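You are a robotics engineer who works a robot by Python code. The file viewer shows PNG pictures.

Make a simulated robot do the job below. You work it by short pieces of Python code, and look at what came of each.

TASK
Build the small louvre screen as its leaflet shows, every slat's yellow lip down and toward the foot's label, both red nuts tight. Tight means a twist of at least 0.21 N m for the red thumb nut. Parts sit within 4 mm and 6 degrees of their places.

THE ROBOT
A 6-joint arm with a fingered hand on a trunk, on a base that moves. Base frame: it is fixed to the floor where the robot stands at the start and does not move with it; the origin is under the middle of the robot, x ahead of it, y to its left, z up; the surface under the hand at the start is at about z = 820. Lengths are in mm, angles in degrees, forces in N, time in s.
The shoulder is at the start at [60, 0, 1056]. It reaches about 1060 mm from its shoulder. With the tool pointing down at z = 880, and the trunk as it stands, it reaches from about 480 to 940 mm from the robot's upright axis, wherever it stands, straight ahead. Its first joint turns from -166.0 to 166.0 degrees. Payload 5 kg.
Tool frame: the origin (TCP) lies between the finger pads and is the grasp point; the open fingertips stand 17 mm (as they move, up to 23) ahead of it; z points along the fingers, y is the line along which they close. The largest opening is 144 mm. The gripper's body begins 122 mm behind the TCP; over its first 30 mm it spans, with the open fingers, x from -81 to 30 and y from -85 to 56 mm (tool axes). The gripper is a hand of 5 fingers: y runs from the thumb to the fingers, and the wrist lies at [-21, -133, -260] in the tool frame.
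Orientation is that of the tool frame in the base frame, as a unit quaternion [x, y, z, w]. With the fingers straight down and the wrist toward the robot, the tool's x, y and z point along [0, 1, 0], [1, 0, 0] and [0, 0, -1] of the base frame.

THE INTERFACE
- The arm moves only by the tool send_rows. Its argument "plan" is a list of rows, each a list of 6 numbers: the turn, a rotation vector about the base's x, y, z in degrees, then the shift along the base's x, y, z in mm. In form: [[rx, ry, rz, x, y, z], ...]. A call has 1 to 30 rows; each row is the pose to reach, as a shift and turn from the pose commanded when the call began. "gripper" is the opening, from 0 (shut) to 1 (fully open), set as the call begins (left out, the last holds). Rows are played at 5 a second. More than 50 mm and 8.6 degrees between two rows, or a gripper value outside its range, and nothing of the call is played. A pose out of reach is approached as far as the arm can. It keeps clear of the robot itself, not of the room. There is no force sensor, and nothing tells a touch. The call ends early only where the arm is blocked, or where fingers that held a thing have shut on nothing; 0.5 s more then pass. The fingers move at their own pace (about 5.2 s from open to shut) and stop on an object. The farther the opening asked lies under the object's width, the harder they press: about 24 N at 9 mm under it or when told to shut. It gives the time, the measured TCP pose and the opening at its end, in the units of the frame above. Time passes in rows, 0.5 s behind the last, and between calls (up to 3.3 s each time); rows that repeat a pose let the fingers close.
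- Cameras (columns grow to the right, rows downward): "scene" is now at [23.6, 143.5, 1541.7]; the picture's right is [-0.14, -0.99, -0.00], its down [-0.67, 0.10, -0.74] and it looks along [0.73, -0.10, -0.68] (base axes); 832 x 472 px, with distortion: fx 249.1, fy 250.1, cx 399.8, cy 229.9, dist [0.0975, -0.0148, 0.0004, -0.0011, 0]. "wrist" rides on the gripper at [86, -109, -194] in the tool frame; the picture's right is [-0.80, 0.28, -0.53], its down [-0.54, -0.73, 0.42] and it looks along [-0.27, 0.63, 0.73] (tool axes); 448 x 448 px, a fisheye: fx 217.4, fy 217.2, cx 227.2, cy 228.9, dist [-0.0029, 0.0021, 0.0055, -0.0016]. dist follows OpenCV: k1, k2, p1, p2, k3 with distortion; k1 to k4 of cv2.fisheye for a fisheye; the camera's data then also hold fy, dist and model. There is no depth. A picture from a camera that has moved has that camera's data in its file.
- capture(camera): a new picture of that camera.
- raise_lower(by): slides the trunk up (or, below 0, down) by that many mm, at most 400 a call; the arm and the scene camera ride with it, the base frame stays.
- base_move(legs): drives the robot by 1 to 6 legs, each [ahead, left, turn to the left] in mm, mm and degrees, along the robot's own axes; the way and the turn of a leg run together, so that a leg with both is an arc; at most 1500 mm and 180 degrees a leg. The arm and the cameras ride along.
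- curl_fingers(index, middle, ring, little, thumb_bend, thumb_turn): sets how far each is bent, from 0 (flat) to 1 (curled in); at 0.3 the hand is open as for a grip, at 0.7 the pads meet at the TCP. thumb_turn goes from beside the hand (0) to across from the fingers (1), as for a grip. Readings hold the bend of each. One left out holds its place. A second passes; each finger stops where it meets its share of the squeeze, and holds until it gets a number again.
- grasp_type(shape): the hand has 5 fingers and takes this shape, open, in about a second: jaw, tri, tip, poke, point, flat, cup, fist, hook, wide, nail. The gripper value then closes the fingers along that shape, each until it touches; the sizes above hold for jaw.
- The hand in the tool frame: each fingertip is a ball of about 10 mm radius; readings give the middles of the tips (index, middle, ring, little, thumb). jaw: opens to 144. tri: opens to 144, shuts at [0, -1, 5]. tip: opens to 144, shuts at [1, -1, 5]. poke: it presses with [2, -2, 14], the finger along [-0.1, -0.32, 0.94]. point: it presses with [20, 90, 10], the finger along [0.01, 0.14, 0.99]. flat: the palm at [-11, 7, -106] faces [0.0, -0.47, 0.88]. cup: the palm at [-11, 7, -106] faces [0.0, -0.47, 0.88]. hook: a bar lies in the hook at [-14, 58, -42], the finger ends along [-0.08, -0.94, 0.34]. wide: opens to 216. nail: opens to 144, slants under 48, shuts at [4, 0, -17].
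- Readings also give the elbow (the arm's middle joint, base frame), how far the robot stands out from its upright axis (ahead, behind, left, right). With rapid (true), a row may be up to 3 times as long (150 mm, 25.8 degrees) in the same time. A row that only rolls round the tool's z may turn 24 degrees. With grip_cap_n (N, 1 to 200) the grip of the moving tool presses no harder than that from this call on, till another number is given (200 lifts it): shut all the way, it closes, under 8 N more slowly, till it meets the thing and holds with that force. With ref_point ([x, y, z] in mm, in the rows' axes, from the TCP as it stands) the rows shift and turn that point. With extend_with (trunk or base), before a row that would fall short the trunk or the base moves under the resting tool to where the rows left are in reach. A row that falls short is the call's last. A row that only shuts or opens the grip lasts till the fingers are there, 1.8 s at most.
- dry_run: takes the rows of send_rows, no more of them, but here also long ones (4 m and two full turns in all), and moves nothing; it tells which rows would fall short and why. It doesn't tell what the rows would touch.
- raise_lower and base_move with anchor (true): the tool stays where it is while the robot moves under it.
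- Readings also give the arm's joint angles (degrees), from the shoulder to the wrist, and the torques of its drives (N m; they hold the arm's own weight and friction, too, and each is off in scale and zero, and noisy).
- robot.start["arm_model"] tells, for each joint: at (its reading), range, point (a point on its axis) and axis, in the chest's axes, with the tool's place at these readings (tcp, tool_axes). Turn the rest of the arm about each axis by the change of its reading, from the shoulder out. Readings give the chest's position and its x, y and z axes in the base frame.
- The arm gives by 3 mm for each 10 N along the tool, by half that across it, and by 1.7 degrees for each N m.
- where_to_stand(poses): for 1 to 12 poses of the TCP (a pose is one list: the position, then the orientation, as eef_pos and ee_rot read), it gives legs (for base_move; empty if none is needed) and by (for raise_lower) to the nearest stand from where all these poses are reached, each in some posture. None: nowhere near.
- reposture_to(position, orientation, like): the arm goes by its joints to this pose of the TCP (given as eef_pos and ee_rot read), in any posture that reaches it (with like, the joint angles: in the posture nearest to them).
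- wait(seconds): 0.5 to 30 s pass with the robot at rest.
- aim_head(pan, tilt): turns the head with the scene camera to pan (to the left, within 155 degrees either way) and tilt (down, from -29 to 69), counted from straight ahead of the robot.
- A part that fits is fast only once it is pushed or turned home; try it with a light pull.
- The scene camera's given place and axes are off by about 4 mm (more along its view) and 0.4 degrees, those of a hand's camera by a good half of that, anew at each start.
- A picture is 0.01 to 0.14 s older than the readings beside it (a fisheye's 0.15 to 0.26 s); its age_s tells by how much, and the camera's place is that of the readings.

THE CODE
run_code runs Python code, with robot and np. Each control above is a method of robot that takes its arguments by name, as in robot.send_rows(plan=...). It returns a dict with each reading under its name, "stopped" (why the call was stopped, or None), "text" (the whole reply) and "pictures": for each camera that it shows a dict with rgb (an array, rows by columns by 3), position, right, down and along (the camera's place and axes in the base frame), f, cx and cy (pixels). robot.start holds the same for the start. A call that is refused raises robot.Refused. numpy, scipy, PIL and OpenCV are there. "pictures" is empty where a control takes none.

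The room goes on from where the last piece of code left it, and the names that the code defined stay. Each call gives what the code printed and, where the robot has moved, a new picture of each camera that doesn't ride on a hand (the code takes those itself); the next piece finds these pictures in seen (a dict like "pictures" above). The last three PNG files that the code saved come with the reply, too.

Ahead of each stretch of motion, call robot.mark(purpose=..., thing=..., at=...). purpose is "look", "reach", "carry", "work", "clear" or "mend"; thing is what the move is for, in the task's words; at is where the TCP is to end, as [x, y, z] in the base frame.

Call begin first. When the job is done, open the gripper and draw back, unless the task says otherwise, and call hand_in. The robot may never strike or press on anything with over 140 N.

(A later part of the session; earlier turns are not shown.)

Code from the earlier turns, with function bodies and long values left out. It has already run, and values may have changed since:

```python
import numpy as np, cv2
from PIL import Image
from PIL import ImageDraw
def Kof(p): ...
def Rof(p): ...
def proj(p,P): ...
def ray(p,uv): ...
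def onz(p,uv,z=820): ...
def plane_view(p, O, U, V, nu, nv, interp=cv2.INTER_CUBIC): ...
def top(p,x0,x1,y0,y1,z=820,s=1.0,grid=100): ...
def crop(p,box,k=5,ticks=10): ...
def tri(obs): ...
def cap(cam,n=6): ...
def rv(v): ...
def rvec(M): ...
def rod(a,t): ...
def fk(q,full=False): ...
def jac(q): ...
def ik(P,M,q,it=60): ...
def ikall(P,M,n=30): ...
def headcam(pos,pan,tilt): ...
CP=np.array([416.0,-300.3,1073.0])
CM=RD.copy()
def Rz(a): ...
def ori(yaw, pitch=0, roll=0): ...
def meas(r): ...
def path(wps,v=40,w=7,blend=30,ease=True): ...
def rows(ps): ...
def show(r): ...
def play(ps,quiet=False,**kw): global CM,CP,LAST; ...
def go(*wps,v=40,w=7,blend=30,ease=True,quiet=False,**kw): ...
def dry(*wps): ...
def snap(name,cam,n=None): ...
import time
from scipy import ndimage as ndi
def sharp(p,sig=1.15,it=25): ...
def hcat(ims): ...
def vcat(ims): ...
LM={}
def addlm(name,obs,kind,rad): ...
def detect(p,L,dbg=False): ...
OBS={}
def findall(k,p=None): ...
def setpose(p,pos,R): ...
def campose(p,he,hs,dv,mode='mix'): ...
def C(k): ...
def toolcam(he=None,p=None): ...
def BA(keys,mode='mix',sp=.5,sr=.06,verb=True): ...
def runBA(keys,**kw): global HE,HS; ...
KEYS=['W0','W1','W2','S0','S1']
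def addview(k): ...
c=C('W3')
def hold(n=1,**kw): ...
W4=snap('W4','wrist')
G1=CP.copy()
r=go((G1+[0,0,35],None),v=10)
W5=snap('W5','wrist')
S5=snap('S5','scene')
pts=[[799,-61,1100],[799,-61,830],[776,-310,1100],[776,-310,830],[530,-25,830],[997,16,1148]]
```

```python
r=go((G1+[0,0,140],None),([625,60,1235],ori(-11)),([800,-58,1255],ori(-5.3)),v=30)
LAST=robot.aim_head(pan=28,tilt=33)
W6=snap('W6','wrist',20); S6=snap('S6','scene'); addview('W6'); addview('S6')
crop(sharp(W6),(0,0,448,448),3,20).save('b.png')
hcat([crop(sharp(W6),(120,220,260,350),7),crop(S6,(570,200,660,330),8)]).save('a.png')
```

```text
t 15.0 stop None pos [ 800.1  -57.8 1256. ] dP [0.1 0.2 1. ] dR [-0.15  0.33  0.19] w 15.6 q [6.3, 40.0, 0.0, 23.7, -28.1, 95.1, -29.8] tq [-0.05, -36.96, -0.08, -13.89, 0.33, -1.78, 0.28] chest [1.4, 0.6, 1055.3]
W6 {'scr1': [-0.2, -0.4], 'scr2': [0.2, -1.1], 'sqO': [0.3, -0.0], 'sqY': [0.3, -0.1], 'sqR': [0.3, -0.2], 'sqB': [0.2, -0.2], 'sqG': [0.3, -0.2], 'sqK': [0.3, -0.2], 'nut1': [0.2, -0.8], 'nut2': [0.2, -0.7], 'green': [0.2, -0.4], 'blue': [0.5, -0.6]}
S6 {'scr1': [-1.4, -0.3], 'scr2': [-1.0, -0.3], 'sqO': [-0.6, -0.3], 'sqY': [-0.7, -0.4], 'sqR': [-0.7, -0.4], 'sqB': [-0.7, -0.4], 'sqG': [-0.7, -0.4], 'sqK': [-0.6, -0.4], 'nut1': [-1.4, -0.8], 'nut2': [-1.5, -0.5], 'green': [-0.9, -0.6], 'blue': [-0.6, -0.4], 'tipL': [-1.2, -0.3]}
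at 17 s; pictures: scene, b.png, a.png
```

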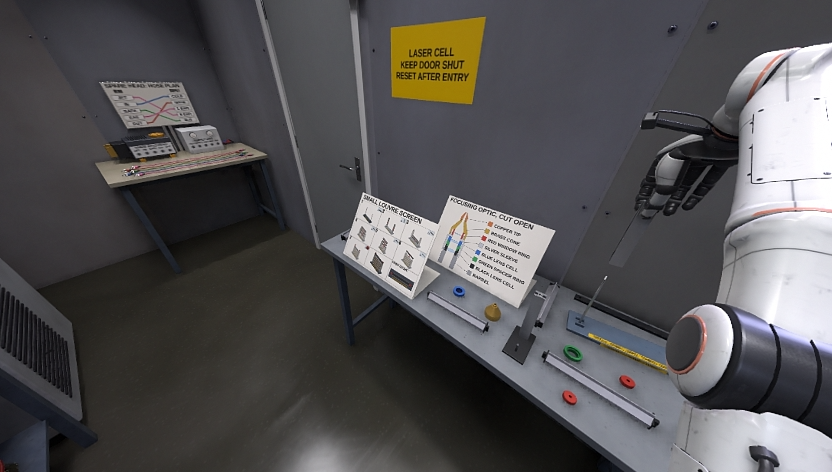

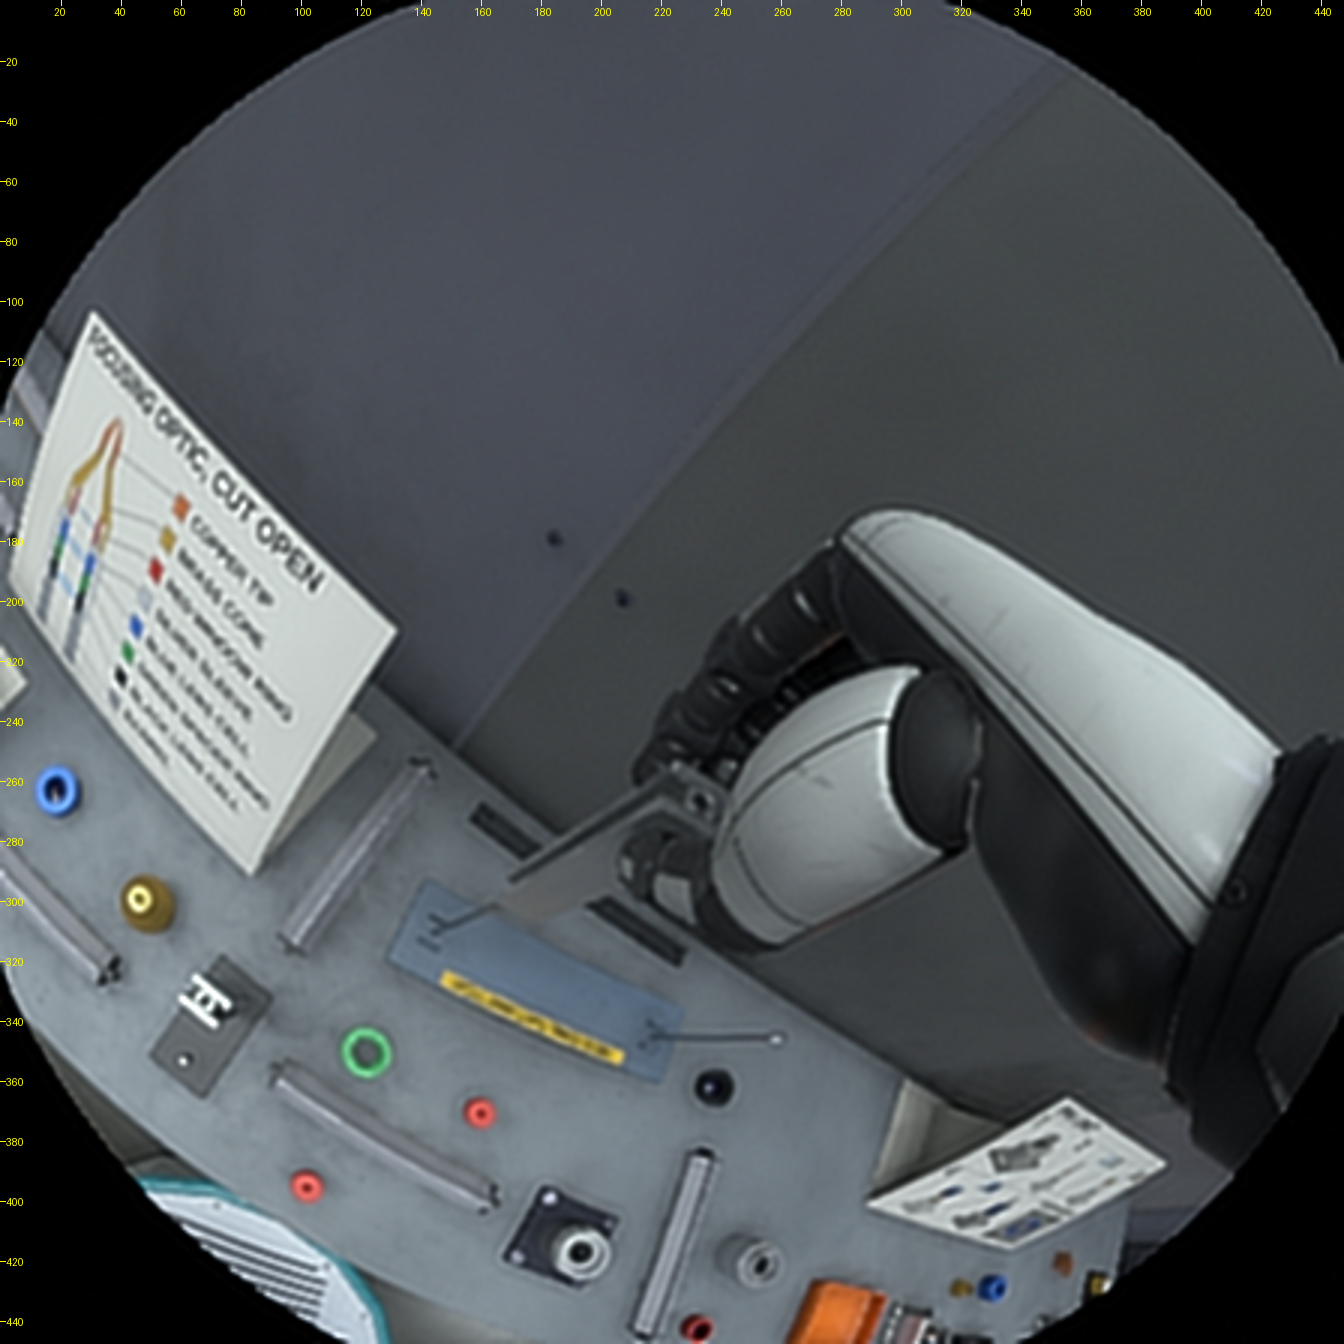

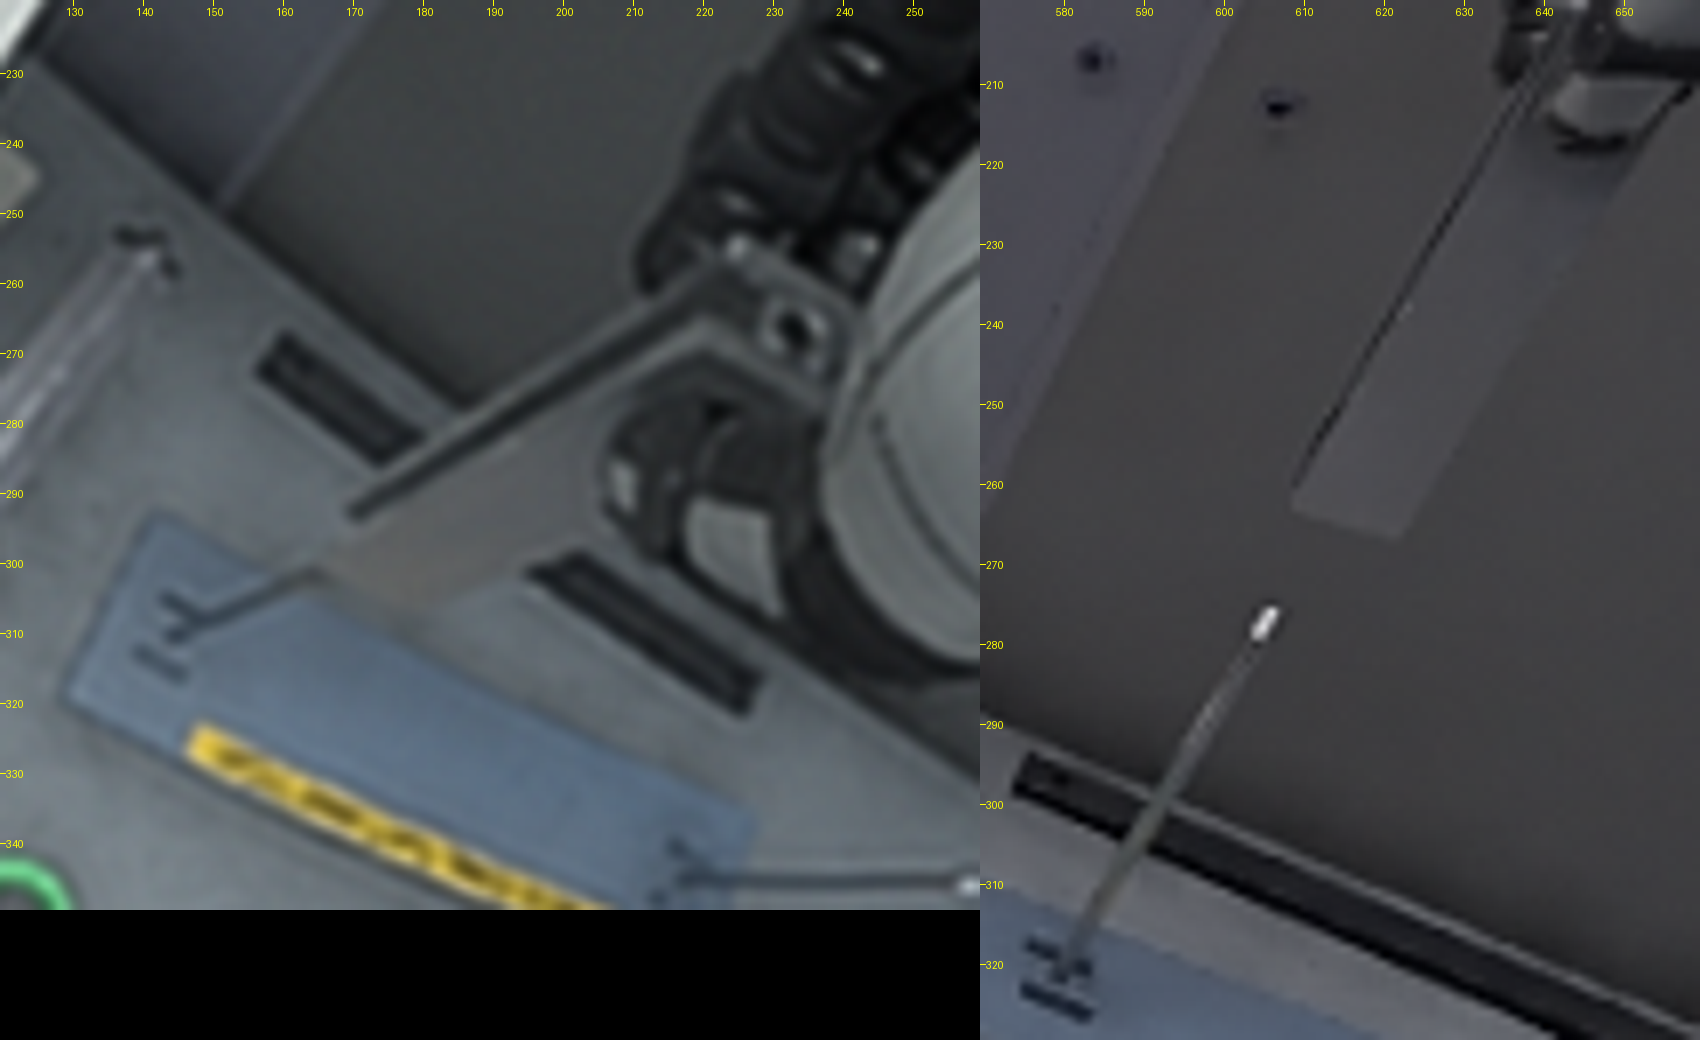

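```python
def box(lo,hi,cls):
    # cls: classes for -x,+x,-y,+y,-z,+z
    N=np.array([[-1,0,0],[1,0,0],[0,-1,0],[0,1,0],[0,0,-1],[0,0,1.]]); D=np.array([-lo[0],hi[0],-lo[1],hi[1],-lo[2],hi[2]],float)
    if isinstance(cls,str): cls=[cls]*6
    V=np.array([[a,b,c] for a in(lo[0],hi[0]) for b in(lo[1],hi[1]) for c in(lo[2],hi[2])],float)
    E=[(0,1),(2,3),(4,5),(6,7),(0,2),(1,3),(4,6),(5,7),(0,4),(1,5),(2,6),(3,7)]
    return dict(N=N,D=D,cls=list(cls),V=V,E=E)
def prism(poly,a0,a1,cls,endcls,axis=0):
    poly=np.array(poly,float); n=len(poly); cen=poly.mean(0); N=[];D=[]
    oth=[i for i in range(3) if i!=axis]
    for i in range(n):
        e=poly[(i+1)%n]-poly[i]; m=np.array([e[1],-e[0]]); m/=np.linalg.norm(m)
        if m@(poly[i]-cen)<0: m=-m
        v=np.zeros(3); v[oth]=m; N.append(v); D.append(m@poly[i])
    ax=np.eye(3)[axis]; N+=[-ax,ax]; D+=[-a0,a1]
    if isinstance(cls,str): cls=[cls]*n
    V=np.zeros((2*n,3)); V[:,oth]=np.vstack([poly,poly]); V[:n,axis]=a0; V[n:,axis]=a1
    E=[(i,(i+1)%n) for i in range(n)]+[(n+i,n+(i+1)%n) for i in range(n)]+[(i,n+i) for i in range(0,n,1 if n<7 else n//4)]
    return dict(N=np.array(N),D=np.array(D),cls=list(cls)+[endcls]*2,V=V,E=E)
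def cyl(x,y,r,z0,z1,cls,endcls=None,n=12): 
    a=np.arange(n)*2*np.pi/n; return prism(np.c_[x+r*np.cos(a),y+r*np.sin(a)],z0,z1,cls,endcls or cls,2)
def xf(parts,R,t,pre=''):
    return [dict(N=q['N']@R.T,D=q['D']+(q['N']@R.T)@t,cls=[pre+c for c in q['cls']],V=q['V']@R.T+t,E=q['E']) for q in parts]
def edgepts(q,n=8):
    return np.concatenate([q['V'][a]+np.linspace(0,1,n)[:,None]*(q['V'][b]-q['V'][a]) for a,b in q['E']])
class View:
    def __init__(s,cam,parts,excl=None,ss=4,marg=5,grid=14):
        s.cam=cam; s.ss=ss; H,W=cam['rgb'].shape[:2]; fish=cam['model']=='fisheye'
        img=cam['rgb'].astype(np.float32)
        if not fish: img=cv2.GaussianBlur(img,(0,0),.7)
        s.sig=1.15 if fish else .75
        uv=np.concatenate([proj(cam,edgepts(q)) for q in parts]); uv=uv[uv[:,0]>-1e3]
        x0,y0=np.maximum(np.floor(uv.min(0))-marg-5,0).astype(int); x1,y1=np.minimum(np.ceil(uv.max(0))+marg+6,[W,H]).astype(int); s.box=(x0,y0,x1,y1); s.shape=(y1-y0,x1-x0)
        yy,xx=np.mgrid[y0:y1,x0:x1]; d0=ray(cam,np.c_[xx.ravel(),yy.ravel()]).astype(np.float32)
        s.sel=[]; sil=np.zeros(s.shape,bool); near=[]
        for q in parts:
            hit=np.isfinite(s.cast(q,d0)[0]).reshape(s.shape); e=np.round(proj(cam,edgepts(q,200))-[x0,y0]).astype(int); e=e[(e[:,0]>=0)&(e[:,1]>=0)&(e[:,0]<x1-x0)&(e[:,1]<y1-y0)]; hit[e[:,1],e[:,0]]=True
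            near.append(ndi.distance_transform_edt(~hit)<=marg+1 if hit.any() else hit); sil|=hit
        s.rm=np.any(near,0); m=ndi.distance_transform_edt(~sil)<=marg
        if fish: m&=np.hypot(xx-226,yy-227)<236
        if excl is not None: m&=~excl[y0:y1,x0:x1]
        s.m=m; s.I=img[y0:y1,x0:x1]; s.Y=s.I[m].astype(float)
        k=np.arange(ss*ss); ox=(k+.5)/(ss*ss)-.5; oy=((k*7)%(ss*ss)+.5)/(ss*ss)-.5
        s.d=ray(cam,np.c_[(xx[s.rm][:,None]+ox).ravel(),(yy[s.rm][:,None]+oy).ravel()]).astype(np.float32)
        s.sel=[np.flatnonzero(np.repeat(a[s.rm],ss*ss)) for a in near]; s.ds=[s.d[i] for i in s.sel]
        gx,gy=(xx[m]-x0)/grid,(yy[m]-y0)/grid; nx=int((x1-x0)/grid)+2; ny=int((y1-y0)/grid)+2
        ix,iy=gx.astype(int),gy.astype(int); fx,fy=gx-ix,gy-iy; n=len(gx)
        B=sp.csr_matrix((np.r_[(1-fx)*(1-fy),fx*(1-fy),(1-fx)*fy,fx*fy],(np.tile(np.arange(n),4),np.r_[iy*nx+ix,iy*nx+ix+1,(iy+1)*nx+ix,(iy+1)*nx+ix+1])),shape=(n,nx*ny))
        use=np.flatnonzero(np.asarray(B.sum(0)).ravel()>0); s.B=B[:,use]; mp={u:i for i,u in enumerate(use)}; pr=[(mp[u],mp[v]) for u in use for v in(u+1,u+nx) if v in mp]
        Dm=sp.csr_matrix((np.r_[np.ones(len(pr)),-np.ones(len(pr))],(np.tile(np.arange(len(pr)),2),np.array(pr).T.ravel())),shape=(len(pr),len(use))); s.L=(Dm.T@Dm)
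        s.w=np.ones(n)
    def cast(s,q,d):
        den=d@q['N'].T.astype(np.float32); num=(q['D']-q['N']@s.cam['position']).astype(np.float32)
        with np.errstate(all='ignore'): t=num/den
        tin=np.where(den<0,t,-np.inf); f=tin.argmax(1); ti=tin[np.arange(len(f)),f]; to=np.where(den>0,t,np.inf).min(1)
        return np.where((ti<to)&(ti>0),ti,np.inf),f
    def render(s,parts,names):
        T=np.full(len(s.d),np.inf,np.float32); Cc=np.zeros(len(s.d),np.int16)
        for q,i,d in zip(parts,s.sel,s.ds):
            if not len(i): continue
            t,f=s.cast(q,d); k=t<T[i]; T[i[k]]=t[k]; Cc[i[k]]=np.array([names.index(c) for c in q['cls']])[f[k]]
        npx=len(Cc)//s.ss**2; cnt=np.bincount(np.repeat(np.arange(npx),s.ss**2)*len(names)+Cc,minlength=npx*len(names)).reshape(npx,-1)/s.ss**2
        out=np.zeros((len(s.Y),len(names)))
        for k in range(1,len(names)):
            if cnt[:,k].any():
                a=np.zeros(s.shape,np.float32); a[s.rm]=cnt[:,k]; out[:,k]=cv2.GaussianBlur(a,(0,0),s.sig)[s.m]
        out[:,0]=1-out.sum(1); return out
import scipy.sparse as sp, scipy.sparse.linalg as spl
def fit(cams,model,x0,step,prior,excl=None,outer=2,inner=4,lam=.5,verb=True,xp=None,marg=5):
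    x=np.array(x0,float); xp=x.copy() if xp is None else np.array(xp,float); prior=np.array(prior,float); act=[i for i in range(len(x)) if prior[i]>0]
    for o in range(outer):
        vs=[View(c,model(x,i),None if excl is None else excl[i],marg=marg) for i,c in enumerate(cams)]
        for it in range(inner):
            Hs=np.diag(1/prior[act]**2); g=(xp-x)[act]/prior[act]**2
            for i,v in enumerate(vs):
                parts=model(x,i); names=['bg']+sorted({c for q in parts for c in q['cls']}); cov=v.render(parts,names); K=len(names); J=v.B.shape[1]
                A=sp.hstack([sp.diags(np.where(cov[:,k]>1e-3,cov[:,k],0))@v.B for k in range(K)]).tocsr(); A.eliminate_zeros(); mu=v.Y.mean(0)
                Rg=sp.block_diag([v.L*(.05 if k==0 else lam) for k in range(K)])+sp.eye(K*J)*(0.02/J)
                for rep in range(3 if it==0 else 1):
                    lu=spl.splu((A.T@sp.diags(v.w)@A+Rg).tocsc()); w=v.w; c=lu.solve(A.T@(w[:,None]*(v.Y-mu))); res=v.Y-mu-A@c
                    e=np.sqrt((res**2).mean(1)); sc=max(np.median(e)*1.3,1.0); v.w=1/(1+(e/(3*sc))**2)
                F=np.stack([v.B@c[k*J:(k+1)*J] for k in range(K)],1); v.syn=A@c+mu; v.sc=sc; v.col={n:(F[:,k]*cov[:,k:k+1]).sum(0)/(cov[:,k].sum()+1e-9)+mu for k,n in enumerate(names)}
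                Ds=[]
                for a in act:
                    dx=np.zeros(len(x)); dx[a]=step[a]; dc=(v.render(model(x+dx,i),names)-v.render(model(x-dx,i),names))/(2*step[a])
                    d=np.einsum('nk,nkc->nc',dc,F); d-=A@lu.solve(A.T@(w[:,None]*d)); Ds.append(d.ravel())
                Ds=np.array(Ds); ww=np.repeat(w,3)/(sc**2*25)
                Hs=Hs+(Ds*ww)@Ds.T; g=g+(Ds*ww)@res.ravel()
            dx=np.linalg.solve(Hs,g); x[act]+=dx*1.3
    sd=np.zeros(len(x)); sd[act]=np.sqrt(np.diag(np.linalg.inv(Hs)))
    if verb: print('x',x,'\nsd',sd,'\nlast',dx,'sc',[round(v.sc,1) for v in vs])
    global FV; FV=vs
    return x,sd
def fitimg(k=6):
    ims=[]
    for v in FV:
        a=v.I.copy(); b=v.I.copy()*.6; b[v.m]=v.syn; d=np.full_like(a,128); d[v.m]=128+3*(v.Y-v.syn)
        ims.append(Image.fromarray(np.clip(np.hstack([a*1.4,b*1.4,d]),0,255).astype(np.uint8)))
    return vcat([i.resize((int(i.width*min(k,1800/i.width)),int(i.height*min(k,1800/i.width))),Image.BICUBIC) for i in ims])
def wire(cam,parts,box=None,k=7,sh=True,gain=1.3,col=(255,0,255)):
    uv=np.concatenate([proj(cam,edgepts(q)) for q in parts]); uv=uv[uv[:,0]>-1e3]; H,W=cam['rgb'].shape[:2]
    if box is None: box=tuple(int(a) for a in np.r_[np.maximum(uv.min(0)-12,0),np.minimum(uv.max(0)+12,[W,H])])
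    c=dict(sharp(cam) if sh and cam['model']=='fisheye' else cam); c['rgb']=np.clip(c['rgb']*float(gain),0,255).astype(np.uint8)
    im=crop(c,box,k); d=ImageDraw.Draw(im)
    for q in parts:
        for a,b in q['E']:
            u=proj(cam,q['V'][a]+np.linspace(0,1,12)[:,None]*(q['V'][b]-q['V'][a]))
            if u.min()>-1e3: d.line([tuple(t) for t in (u-box[:2]+.5)*k],fill=col)
    return im
def polymask(polys,shape=(448,448)):
    m=np.zeros(shape,np.uint8)
    for q in polys: cv2.fillPoly(m,[np.array(q,np.int32)],1)
    return m>0
OBS['W6']['tipR']=np.array([257.9,346.0])
uv=detect(C('W6'),dict(P=onz(C('W6'),(257.9,346),1035)[0],kind='bright',rad=9)); print(uv)
runBA(KEYS)
for n in ('tipL','tipR','nut1','nut2','green','blue','upN'): print(n,LM[n]['P'])
```

```text
[258.28 346.29]
mix cost 64.0 n 170 he [-1.06 -2.77 -2.27 -0.07 -0.26  0.24] +- [0.79 1.02 1.34 0.09 0.09 0.08] hs [ 1.17 -2.75  2.4   0.15  0.13 -0.15] +- [1.08 1.48 1.59 0.09 0.08 0.07]
  W0 [-0.18 -0.22 -0.16  0.07 -0.03 -0.04] 13 {'blue': [0.6, -0.1]}
  W1 [ 0.83  0.29  0.05  0.02  0.01 -0.01] 15 {}
  W2 [ 0.15  0.55  0.07 -0.08  0.07  0.04] 13 {}
  S0 [ 0.02 -0.03  0.13 -0.02 -0.02  0.02] 15 {'tipL': [0.1, 0.9]}
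  S1 [ 0.19  0.1  -0.02  0.02 -0.02  0.01] 14 {}
  W3 [-0.48 -0.2  -0.33 -0.04 -0.06  0.03] 11 {}
  W6 [-0.41 -0.24  0.3   0.02  0.03 -0.03] 13 {}
  S6 [-0.   -0.18 -0.04 -0.03  0.02 -0.03] 13 {}
tipL [ 798.74  -60.53 1035.03]
tipR [ 773.33 -308.61 1035.58]
nut1 [529.3  -25.67 833.07]
nut2 [ 650.17 -155.76  832.95]
green [669.98 -39.42 831.63]
blue [742.87 320.72 829.7 ]
upN [ 596.57  104.78 1012.31]
at 17 s; pictures: none, as the robot has not moved
```

```python
def upright(W=30,T=20,L=186,gw=11,gd=8.5):
    # origin: top centre; x across grooves, y thickness, z up
    return [box([-W/2,-T/2,-L],[W/2,-gw/2,0],['fe','fe2','ff','gi','tp','tp']),box([-W/2,gw/2,-L],[W/2,T/2,0],['fe','fe2','gi','fb','tp','tp']),box([-W/2+gd,-gw/2,-L],[W/2-gd,gw/2,0],['gb','gb2','gi','gi','tp','tp']),cyl(0,0,3.3,-1,.05,'hole')]
TZ=np.diag([-1,1,-1.])   # object (x right, y away, z up) in the tool frame
def upin(x): return rv(x[3:6])@TZ, x[:3]
cams=[C('W6'),C('S6'),C('W5')]; T6=(cams[0]['TM'],cams[0]['TP'])
def mdl(x,i):
    R,t=upin(x); TM,TP=T6 if i<2 else (cams[2]['TM'],cams[2]['TP']); return xf(upright(*x[6:11]),TM@R,TM@t+TP)
HM=polymask([[(203,290),(208,276),(220,272),(236,279),(240,262),(300,262),(300,340),(210,310)],[(206,262),(213,259),(224,252),(243,262),(260,230),(210,230)]])
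SM=polymask([[(636,222),(650,228),(680,200),(660,170),(630,190),(630,212)]],(472,832))
xu,sd=fit(cams,mdl,[-3,2,-17.7,1.5,0,0,30,19.5,186,11,8.5],[.3,.3,.3,.15,.15,1,.4,.4,.8,.4,.4],[3,3,1,3,3,2,3,1,5,3,3],excl=[HM,SM,HM])
fitimg().save('a.png'); hcat([wire(cams[0],mdl(xu,0)),wire(cams[1],mdl(xu,1),gain=2.2)]).save('b.png')
```

```text
x [ -1.98   0.7  -19.6    0.93  -0.76   0.86  27.92  20.51 185.65   9.29   7.59] 
sd [0.09 0.13 0.2  0.06 0.04 0.29 0.14 0.22 0.44 0.16 0.13] 
last [ 0.07 -0.11 -0.17  0.   -0.01 -0.21  0.1  -0.65  0.39  0.18  0.08] sc [np.float64(1.9), 1.0, np.float64(1.5)]
at 17 s; pictures: a.png, b.png
```

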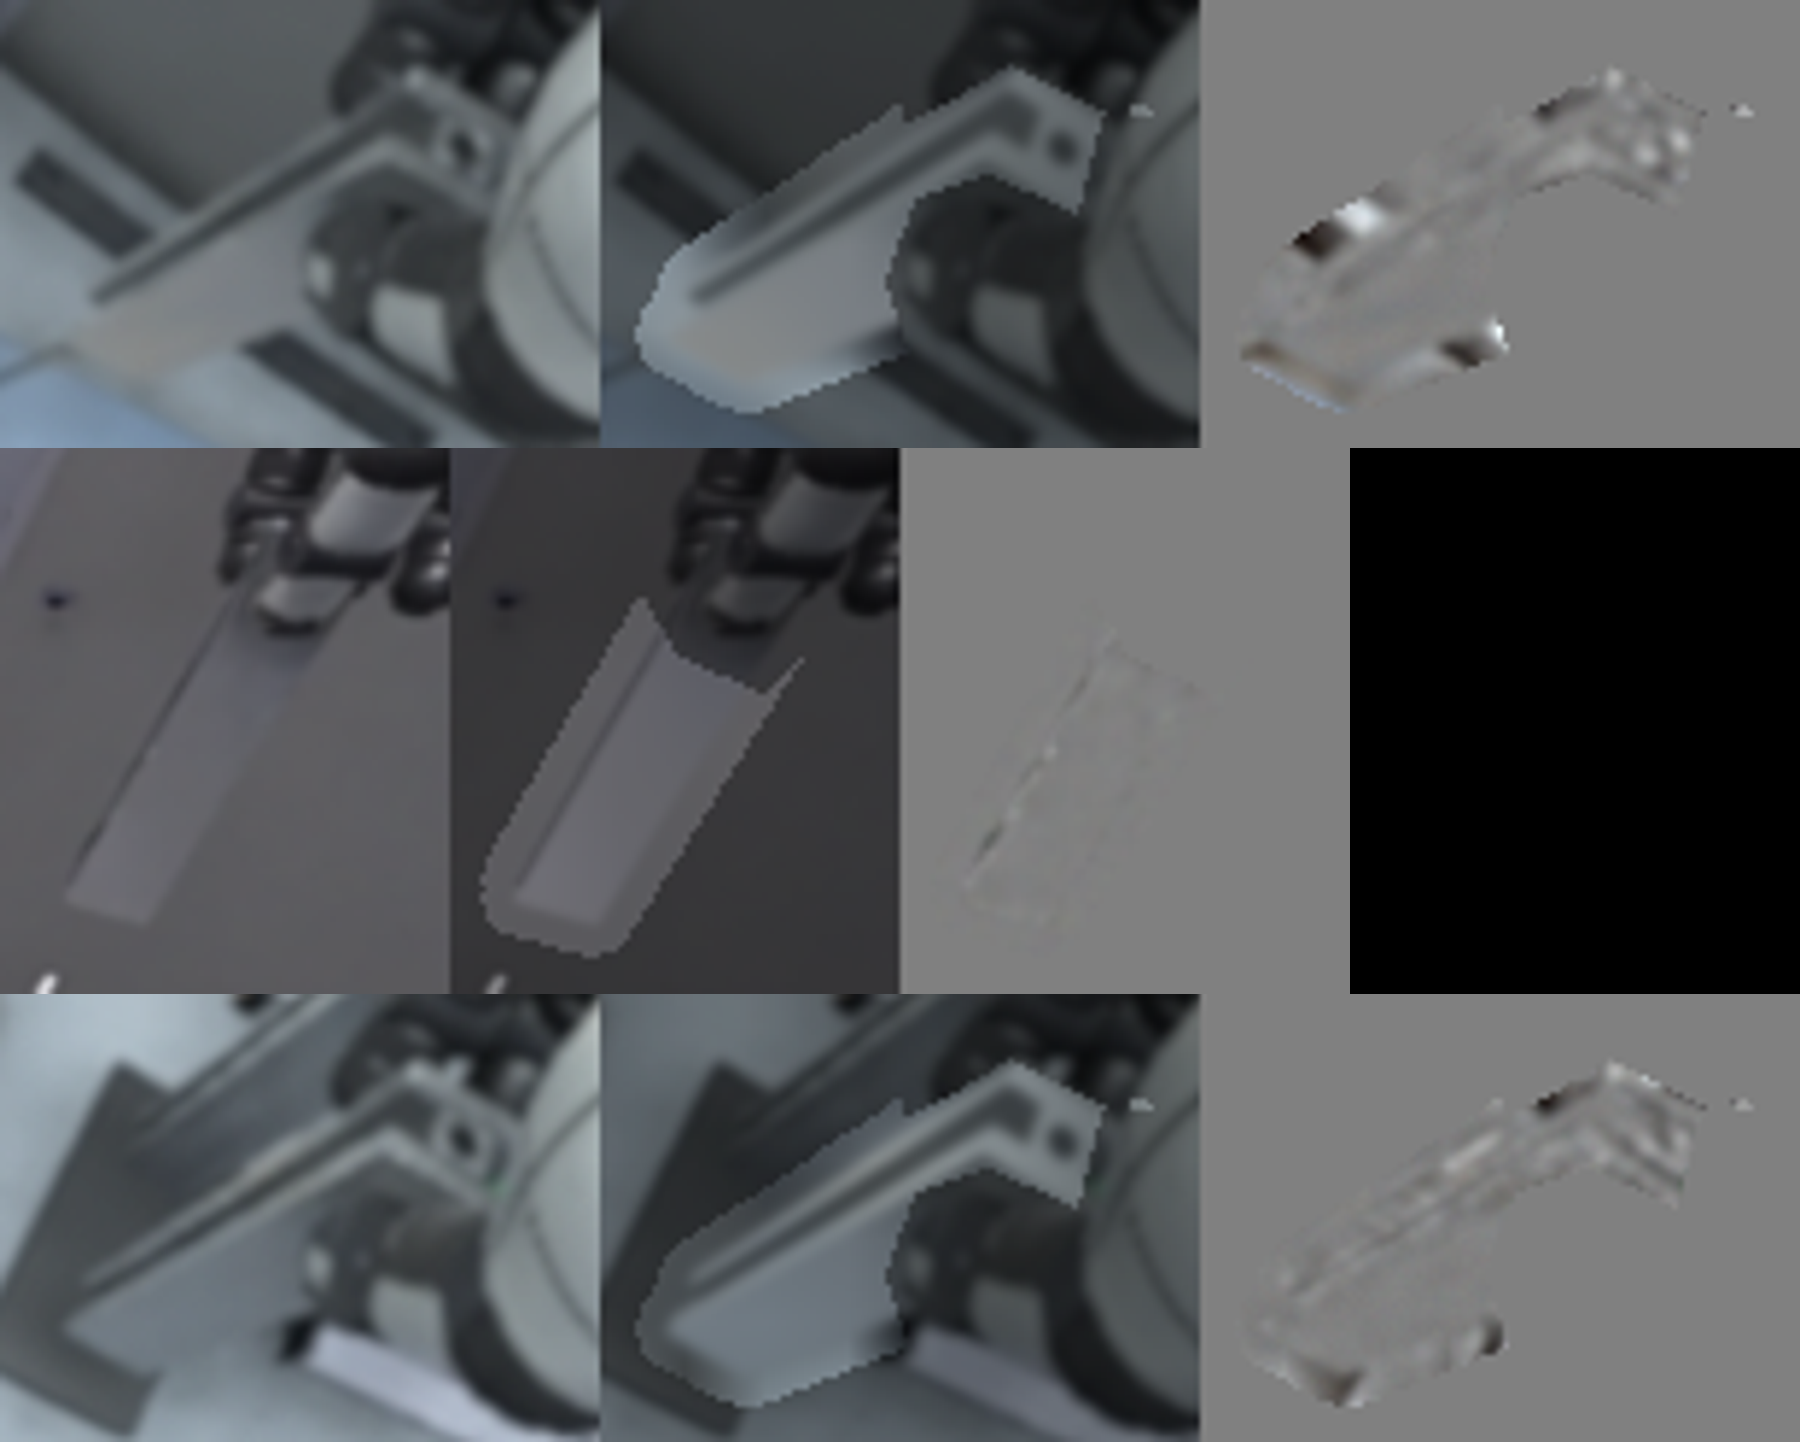

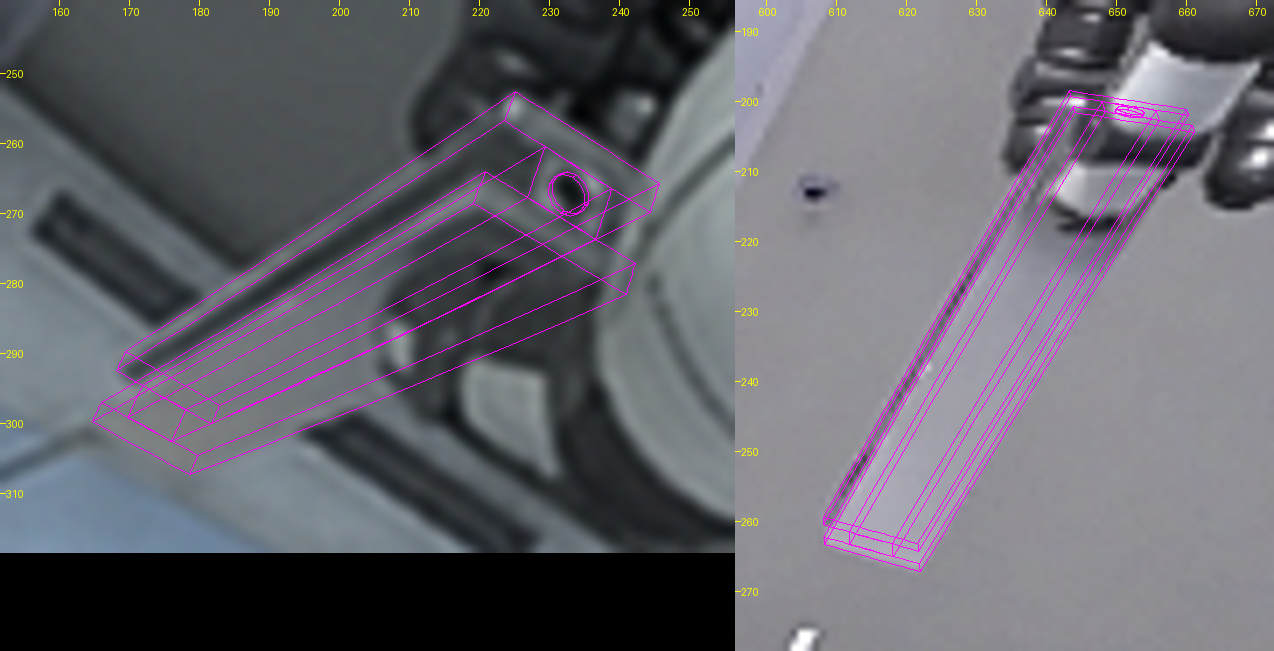

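```python
addview('W5'); runBA(KEYS,verb=False)
def foot(D=249,PL=305,PW=90,th=8,H=212,rr=2.7,bo=13.5,bw=20,bh=6,rods=True):
    ps=[box([-PL/2,-PW/2,-th],[PL/2,PW/2,0],['ps1','ps2','pf','pf','pt','pt'])]
    for s_ in(-1,1):
        X=s_*D/2
        if rods: ps+=[cyl(X,0,rr,0,H-13,'rod'),cyl(X,0,2,H-13,H,'tip')]
        for t_ in(-1,1): ps.append(box([X-bw/2,t_*bo-2,0],[X+bw/2,t_*bo+2,bh],['bs','bs','bf','bf','pt','pt']))
    return ps
def fm(x,i): return xf(foot(*x[4:13]),Rz(x[3]-90),x[:3])
HAND=polymask([[(212,243),(226,218),(245,198),(280,172),(300,166),(448,235),(448,448),(380,360),(320,300),(290,320),(255,334),(200,322),(196,295),(232,288),(228,262)]])
ks=['W0','W1','W6','S0','S1','S6']; cams=[C(k) for k in ks]
ex=[polymask([[(224,215),(250,190),(285,168),(300,250),(235,240)]]),HAND,polymask([[(163,300),(168,288),(230,250),(260,320),(180,310)]]),None,None,polymask([[(664,340),(675,315),(720,300),(740,100),(832,100),(832,472),(670,400)]],(472,832))]
xf0=np.array([786,-184.6,829,-5.8,249,305,90,8,213,2.7,13.5,20,6])
lab=lambda c,x: polymask([proj(c,np.array([[-108,-44,0],[0,-44,0],[108,-44,0],[108,-14,0],[0,-14,0],[-108,-14,0]])@Rz(x[3]-90).T+x[:3]),proj(c,np.array([[-78,-44,0],[78,-44,0],[78,-55,-8],[-78,-55,-8]])@Rz(x[3]-90).T+x[:3])],c['rgb'].shape[:2])
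ex=[lab(c,xf0)|(False if e is None else e) for c,e in zip(cams,ex)]
t=time.time()
XF,sd=fit(cams,fm,xf0,[.5,.5,.5,.2,.8,1,1,1,1,.3,.7,1,.7],[5,5,3,2,3,8,5,2,4,.5,3,3,2],excl=ex,inner=3); print(time.time()-t)
hcat([wire(cams[2],fm(XF,0),k=6),wire(cams[5],fm(XF,0),box=(555,265,680,385))]).save('a.png'); hcat([wire(cams[0],fm(XF,0),k=6),wire(cams[1],fm(XF,0),box=(170,150,260,250))]).save('b.png')
def rodpos(x,s_,z=0): return x[:3]+Rz(x[3]-90)@[s_*x[4]/2,0,z]
print(rodpos(XF,-1,XF[8]),rodpos(XF,1,XF[8]))
```

```text
W5 {'scr1': [0.3, 0.3], 'scr2': [0.5, 0.3], 'sqO': [0.1, -0.0], 'sqY': [0.1, 0.0], 'sqR': [0.1, 0.0], 'sqB': [0.1, 0.1], 'sqG': [0.1, 0.1], 'sqK': [0.1, 0.1], 'nut1': [0.2, 0.5], 'blue': [0.0, 0.1], 'rring': [0.5, 0.2]}
mix cost 68.7 n 192 he [-0.96 -2.95 -2.49 -0.07 -0.26  0.23] +- [0.78 1.02 1.35 0.09 0.08 0.08] hs [ 1.27 -2.94  2.16  0.15  0.11 -0.15] +- [1.08 1.48 1.6  0.09 0.08 0.07]
  W0 [-0.17 -0.2  -0.13  0.07 -0.03 -0.05] 13 {'blue': [0.6, -0.1]}
  S0 [ 0.03 -0.06  0.12 -0.02 -0.02  0.03] 15 {'tipL': [0.2, 0.9]}
x [ 787.43 -185.27  833.54   -5.6   249.8   307.84   91.18    8.71  207.49    2.37   12.09   22.2    10.4 ] 
sd [0.08 0.05 0.14 0.02 0.1  0.25 0.28 0.28 0.18 0.09 0.09 0.33 0.3 ] 
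last [ 0.   -0.13  0.03 -0.02  0.17  0.34  0.21 -0.14  0.03 -0.06  0.05  0.15  0.04] sc [np.float64(2.0), np.float64(1.7), np.float64(1.4), np.float64(3.2), np.float64(2.1), np.float64(1.7)]
22.073063373565674
[ 799.61  -60.97 1041.03] [ 775.25 -309.58 1041.03]
at 17 s; pictures: a.png, b.png
```

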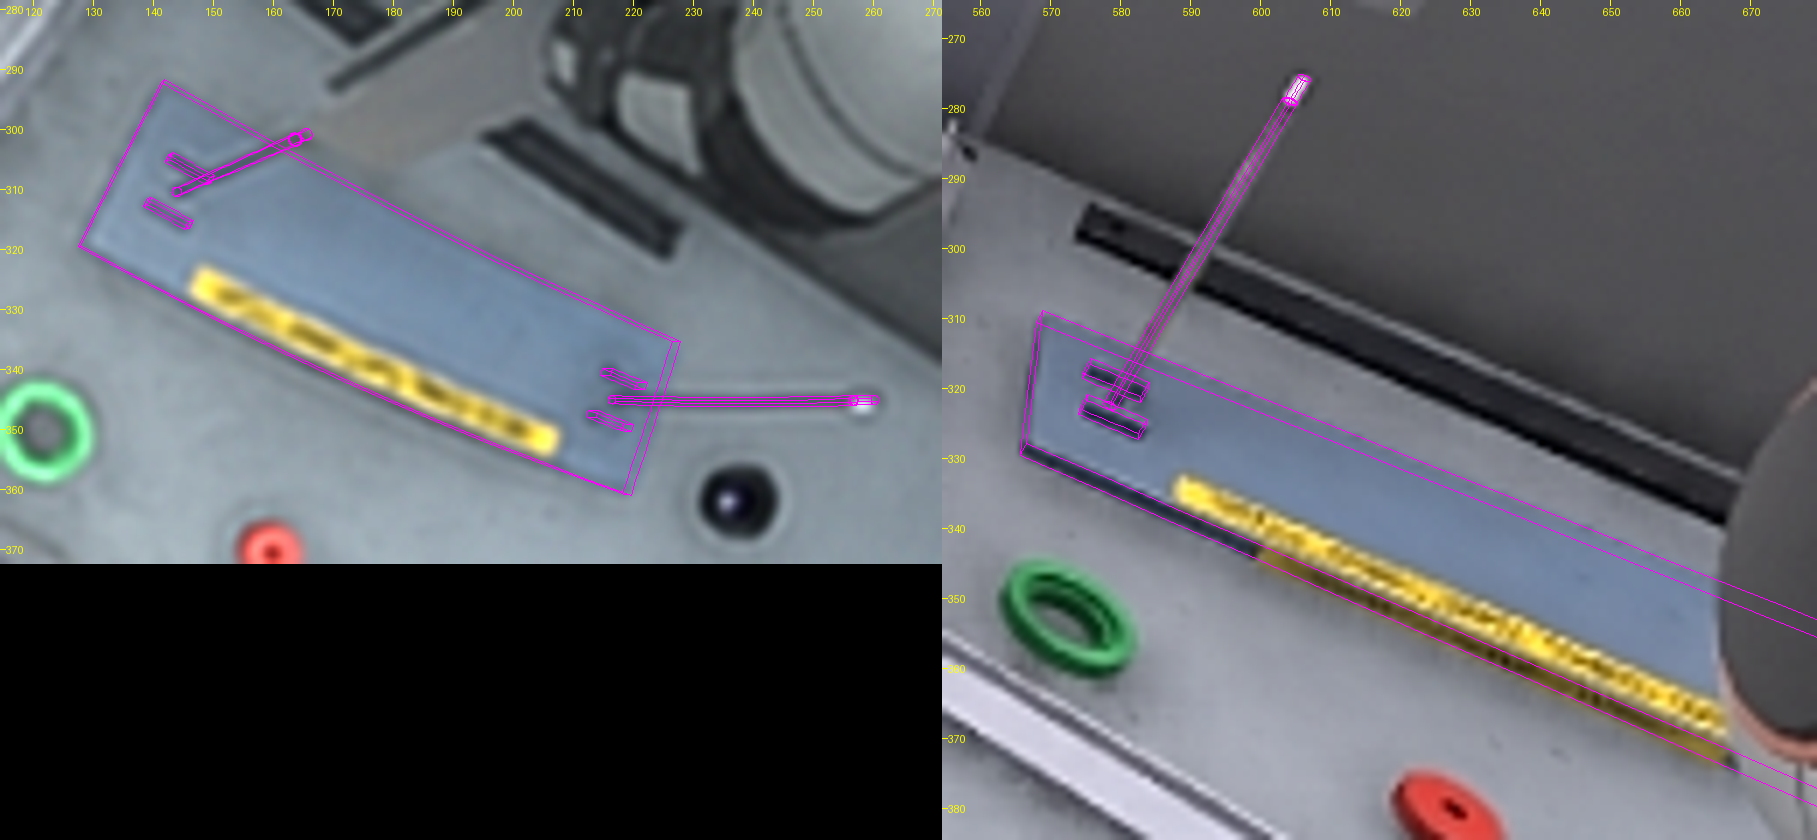

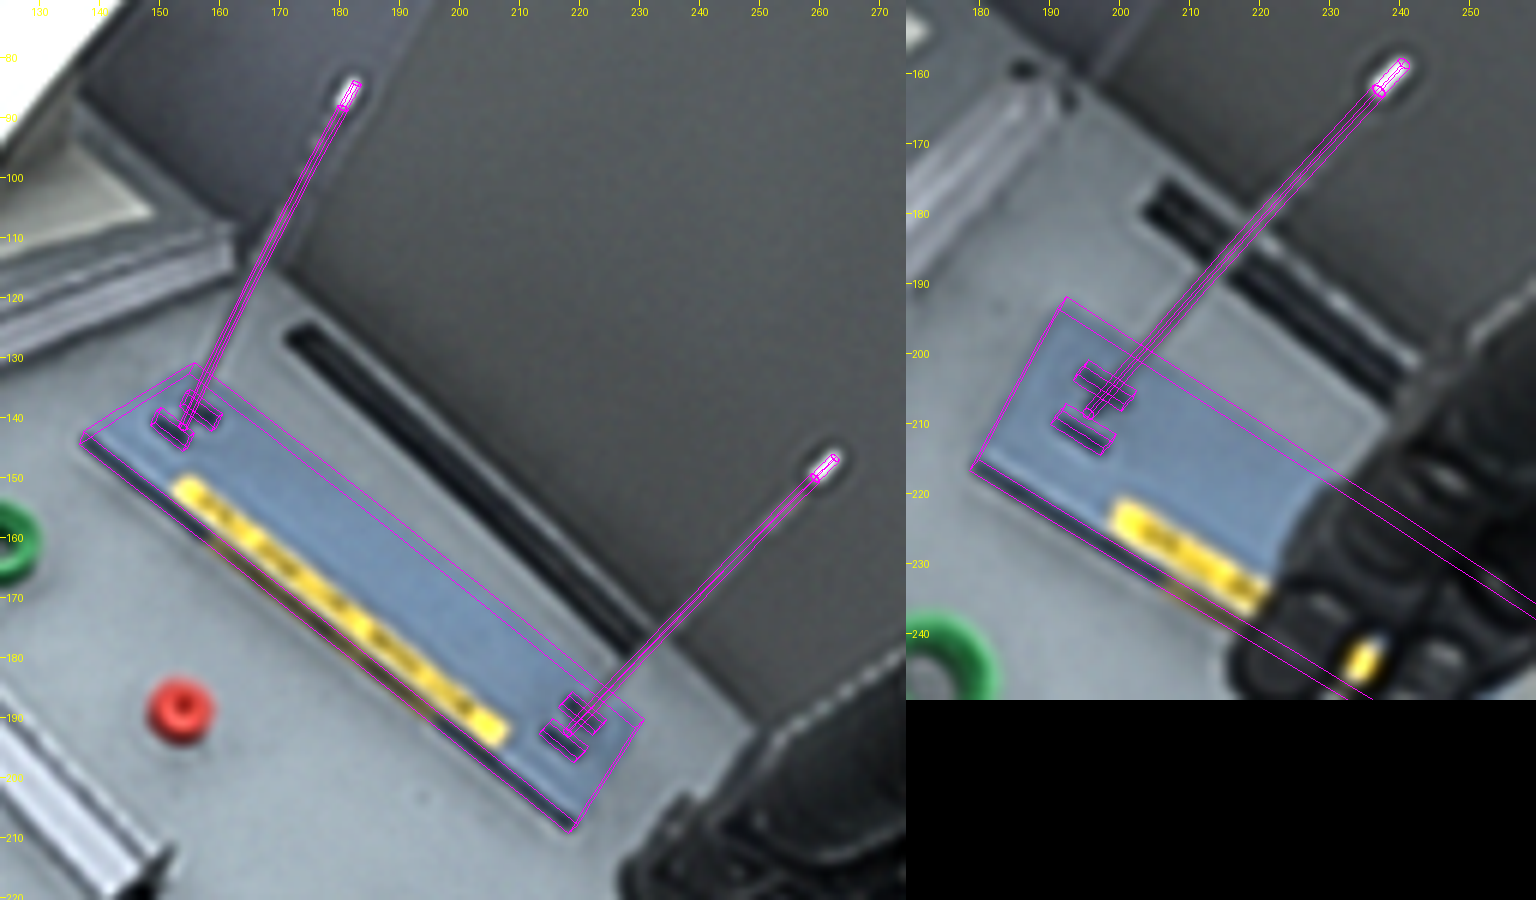

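```python
def stand(x): return [box([-28,-62,-5],[28,62,0],['s1','s2','s3','s3','st','st'])]
def um(x,i):
    R=Rz(x[3]-90); ps=xf(upright(*x[4:9]),R,x[:3]+R@[0,x[9]/2,x[6]])+xf([box([-x[10]/2,-x[11]/2,-x[12]],[x[10]/2,x[11]/2,0],['s1','s2','s3','s3','st','st'])],R,x[:3])
    if ks[i] not in('W6','S6'): ps+=xf(upright(*x[4:9]),R,x[:3]+R@[0,-x[9]/2,x[6]],'n')
    return ps
ks=['W0','W1','W2','W6','S0','S1','S6']; cams=[C(k) for k in ks]
XS,sd=fit(cams,um,[631,96.5,828,-13.6,28,20,185,10,7.6,70,56,124,5],[.3,.3,.5,.3,.4,.4,.5,.4,.4,.5,.7,.7,.7],[3,3,3,1,2,2,5,2,2,2,5,5,3],excl=[None,None,HAND,None,None,None,None],inner=4)
hcat([wire(cams[1],um(XS,1),k=7),wire(cams[2],um(XS,2),k=7)]).save('a.png')
cams=[C('W6'),C('S6'),C('W5')]; T6=(cams[0]['TM'],cams[0]['TP'])
x=xu.copy(); x[6:11]=XS[4:9]
xu,sd=fit(cams,mdl,x,[.3,.3,.3,.15,.15,1,.4,.4,.8,.4,.4],[3,3,1,3,3,2,0,0,0,0,0],excl=[HM,SM,HM])
R,t=upin(xu); print('bottom',T6[1]+T6[0]@(t+R@[0,0,-xu[8]]),'top',T6[1]+T6[0]@t, rvec(T6[0]@R@Rz(XF[3]-90).T))
```

```text
x [630.12  96.48 827.92 -13.73  27.59  20.34 184.46   9.48   7.61  69.84  59.19 118.07   7.29] 
sd [0.04 0.02 0.18 0.03 0.06 0.11 0.18 0.1  0.07 0.06 0.13 0.2  0.36] 
last [ 0.    0.01 -0.15  0.01  0.01 -0.09  0.17  0.09  0.02  0.04 -0.01  0.2  -0.26] sc [np.float64(4.0), np.float64(2.5), np.float64(1.8), np.float64(3.2), np.float64(4.2), np.float64(3.2), np.float64(2.3)]
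x [ -1.84   0.67 -19.55   1.1   -0.67   1.29  27.59  20.34 184.46   9.48   7.61] 
sd [0.08 0.12 0.19 0.05 0.04 0.24 0.   0.   0.   0.   0.  ] 
last [-0.08  0.15  0.21  0.03  0.01  0.02] sc [np.float64(1.8), 1.0, np.float64(1.5)]
bottom [ 797.14  -61.81 1090.1 ] top [ 800.66  -59.7  1274.51] [-0.67  1.09 -0.96]
at 17 s; pictures: a.png
```

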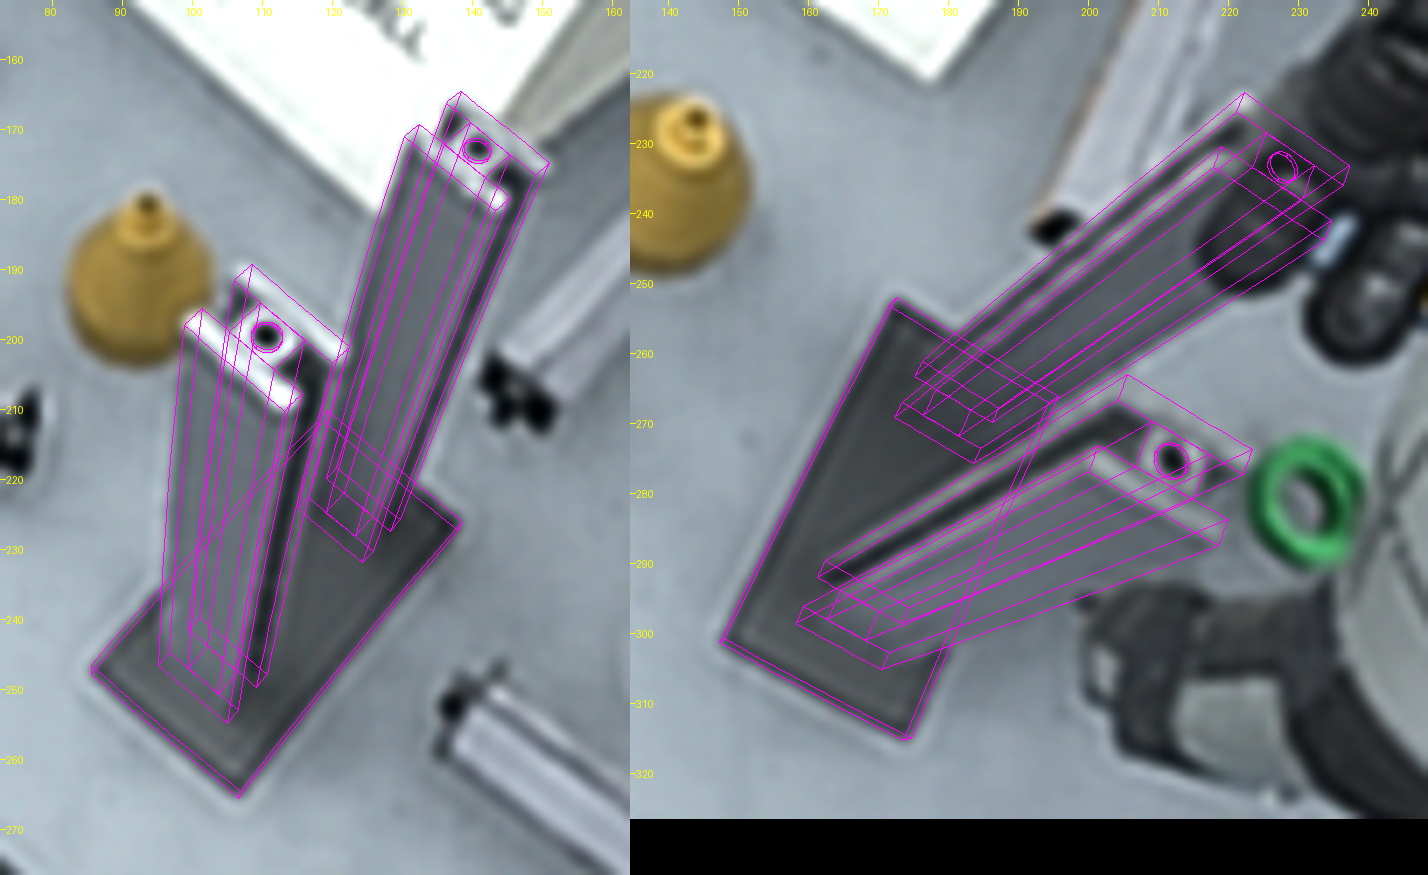

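```python
def corr(Ro,to,Rd,td):
    D=Rd@Ro.T; return np.array(td)+D@(CP-to), D@CM
RF=Rz(XF[3]-90); RL=rodpos(XF,-1,XF[8]); RR=rodpos(XF,1,XF[8])
def upstate(c,xu):
    R,t=upin(xu); return c['TM']@R, c['TP']+c['TM']@(t+R@[0,0,-xu[8]])
Ro,to=upstate(C('W6'),xu)
r=go(corr(Ro,to,RF,RL+[0,0,5]),v=15)
W7=snap('W7','wrist',15); S7=snap('S7','scene'); addview('W7'); addview('S7'); runBA(KEYS,verb=False)
cams=[C('W7'),C('S7')]; T6=(cams[0]['TM'],cams[0]['TP'])
def handmask(c,TM,TP):
    pts=np.array([[x,y,z] for x in(-75,22) for y,z in((-32,14),(-10,14),(30,8),(-70,-100),(60,-100))]); u=proj(c,pts@TM.T+TP); return polymask([cv2.convexHull(u.astype(np.int32))[:,0]],c['rgb'].shape[:2])
def mdl2(x,i):
    R,t=upin(x); TM,TP=T6; return xf(upright(*x[6:11]),TM@R,TM@t+TP)+[cyl(x[11],x[12],2.4,850,1028,'rod'),cyl(x[11],x[12],2,1028,1041,'tip')]
xu,sd=fit(cams,mdl2,np.r_[xu[:11],RL[:2]],[.3,.3,.3,.15,.15,1,.4,.4,.8,.4,.4,.5,.5],[1,1,1,1,1,2,0,0,0,0,0,1,1],excl=[HM,handmask(cams[1],*T6)])
Ro,to=upstate(cams[0],xu); print(to,rvec(Ro@RF.T))
hcat([wire(cams[0],mdl2(xu,0)),wire(cams[1],mdl2(xu,1),gain=2.2)]).save('b.png')
```

```text
t 18.0 stop None pos [ 799.   -57.8 1211.1] dP [-0.29  1.25  0.11] dR [ 0.09 -0.08 -0.28] w 16.3 q [6.9, 29.6, 0.0, 48.1, -18.9, 75.7, -23.6] tq [0.23, -35.59, 0.26, -15.89, 0.41, -1.84, 0.23] chest [1.4, 0.6, 1055.3]
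W7 {'scr1': [0.2, 0.0], 'scr2': [0.1, -0.4], 'sqO': [-0.0, -0.1], 'sqY': [0.0, -0.1], 'sqR': [0.0, -0.0], 'sqB': [0.0, -0.1], 'sqG': [0.0, -0.1], 'sqK': [0.1, -0.2], 'nut1': [0.1, -0.4], 'nut2': [0.2, -0.2], 'green': [0.1, -0.1], 'blue': [0.1, -0.3]}
S7 {'scr1': [-0.8, -0.3], 'scr2': [-0.2, -0.1], 'sqO': [-0.1, -0.2], 'sqY': [-0.2, -0.3], 'sqR': [-0.2, -0.3], 'sqB': [-0.2, -0.2], 'sqG': [-0.1, -0.2], 'sqK': [-0.1, -0.2], 'nut1': [-0.4, -0.3], 'nut2': [-0.4, -0.2], 'green': [-0.1, -0.3], 'blue': [-0.0, -0.1], 'tipL': [-0.5, -0.3]}
mix cost 79.3 n 242 he [-0.85 -3.22 -2.88 -0.06 -0.24  0.22] +- [0.74 0.95 1.3  0.08 0.08 0.07] hs [ 1.27 -3.14  1.59  0.14  0.11 -0.13] +- [0.96 1.38 1.44 0.08 0.07 0.06]
  W0 [-0.16 -0.32 -0.15  0.07 -0.04 -0.04] 13 {'blue': [0.6, -0.1]}
  S0 [ 0.02 -0.03  0.12 -0.02 -0.01  0.03] 15 {'tipL': [0.1, 0.9]}
x [ -1.34  -1.09 -20.95   0.49  -1.08   1.54  27.59  20.34 184.46   9.48   7.61 799.42 -61.25] 
sd [0.1  0.15 0.2  0.09 0.05 0.39 0.   0.   0.   0.   0.   0.49 0.21] 
last [ 0.07 -0.07 -0.17  0.02 -0.01 -0.12 -0.01  0.06] sc [np.float64(2.0), 1.0]
[ 798.71  -61.04 1047.48] [-0.38 -0.46 -0.58]
at 18 s; pictures: scene, b.png
```

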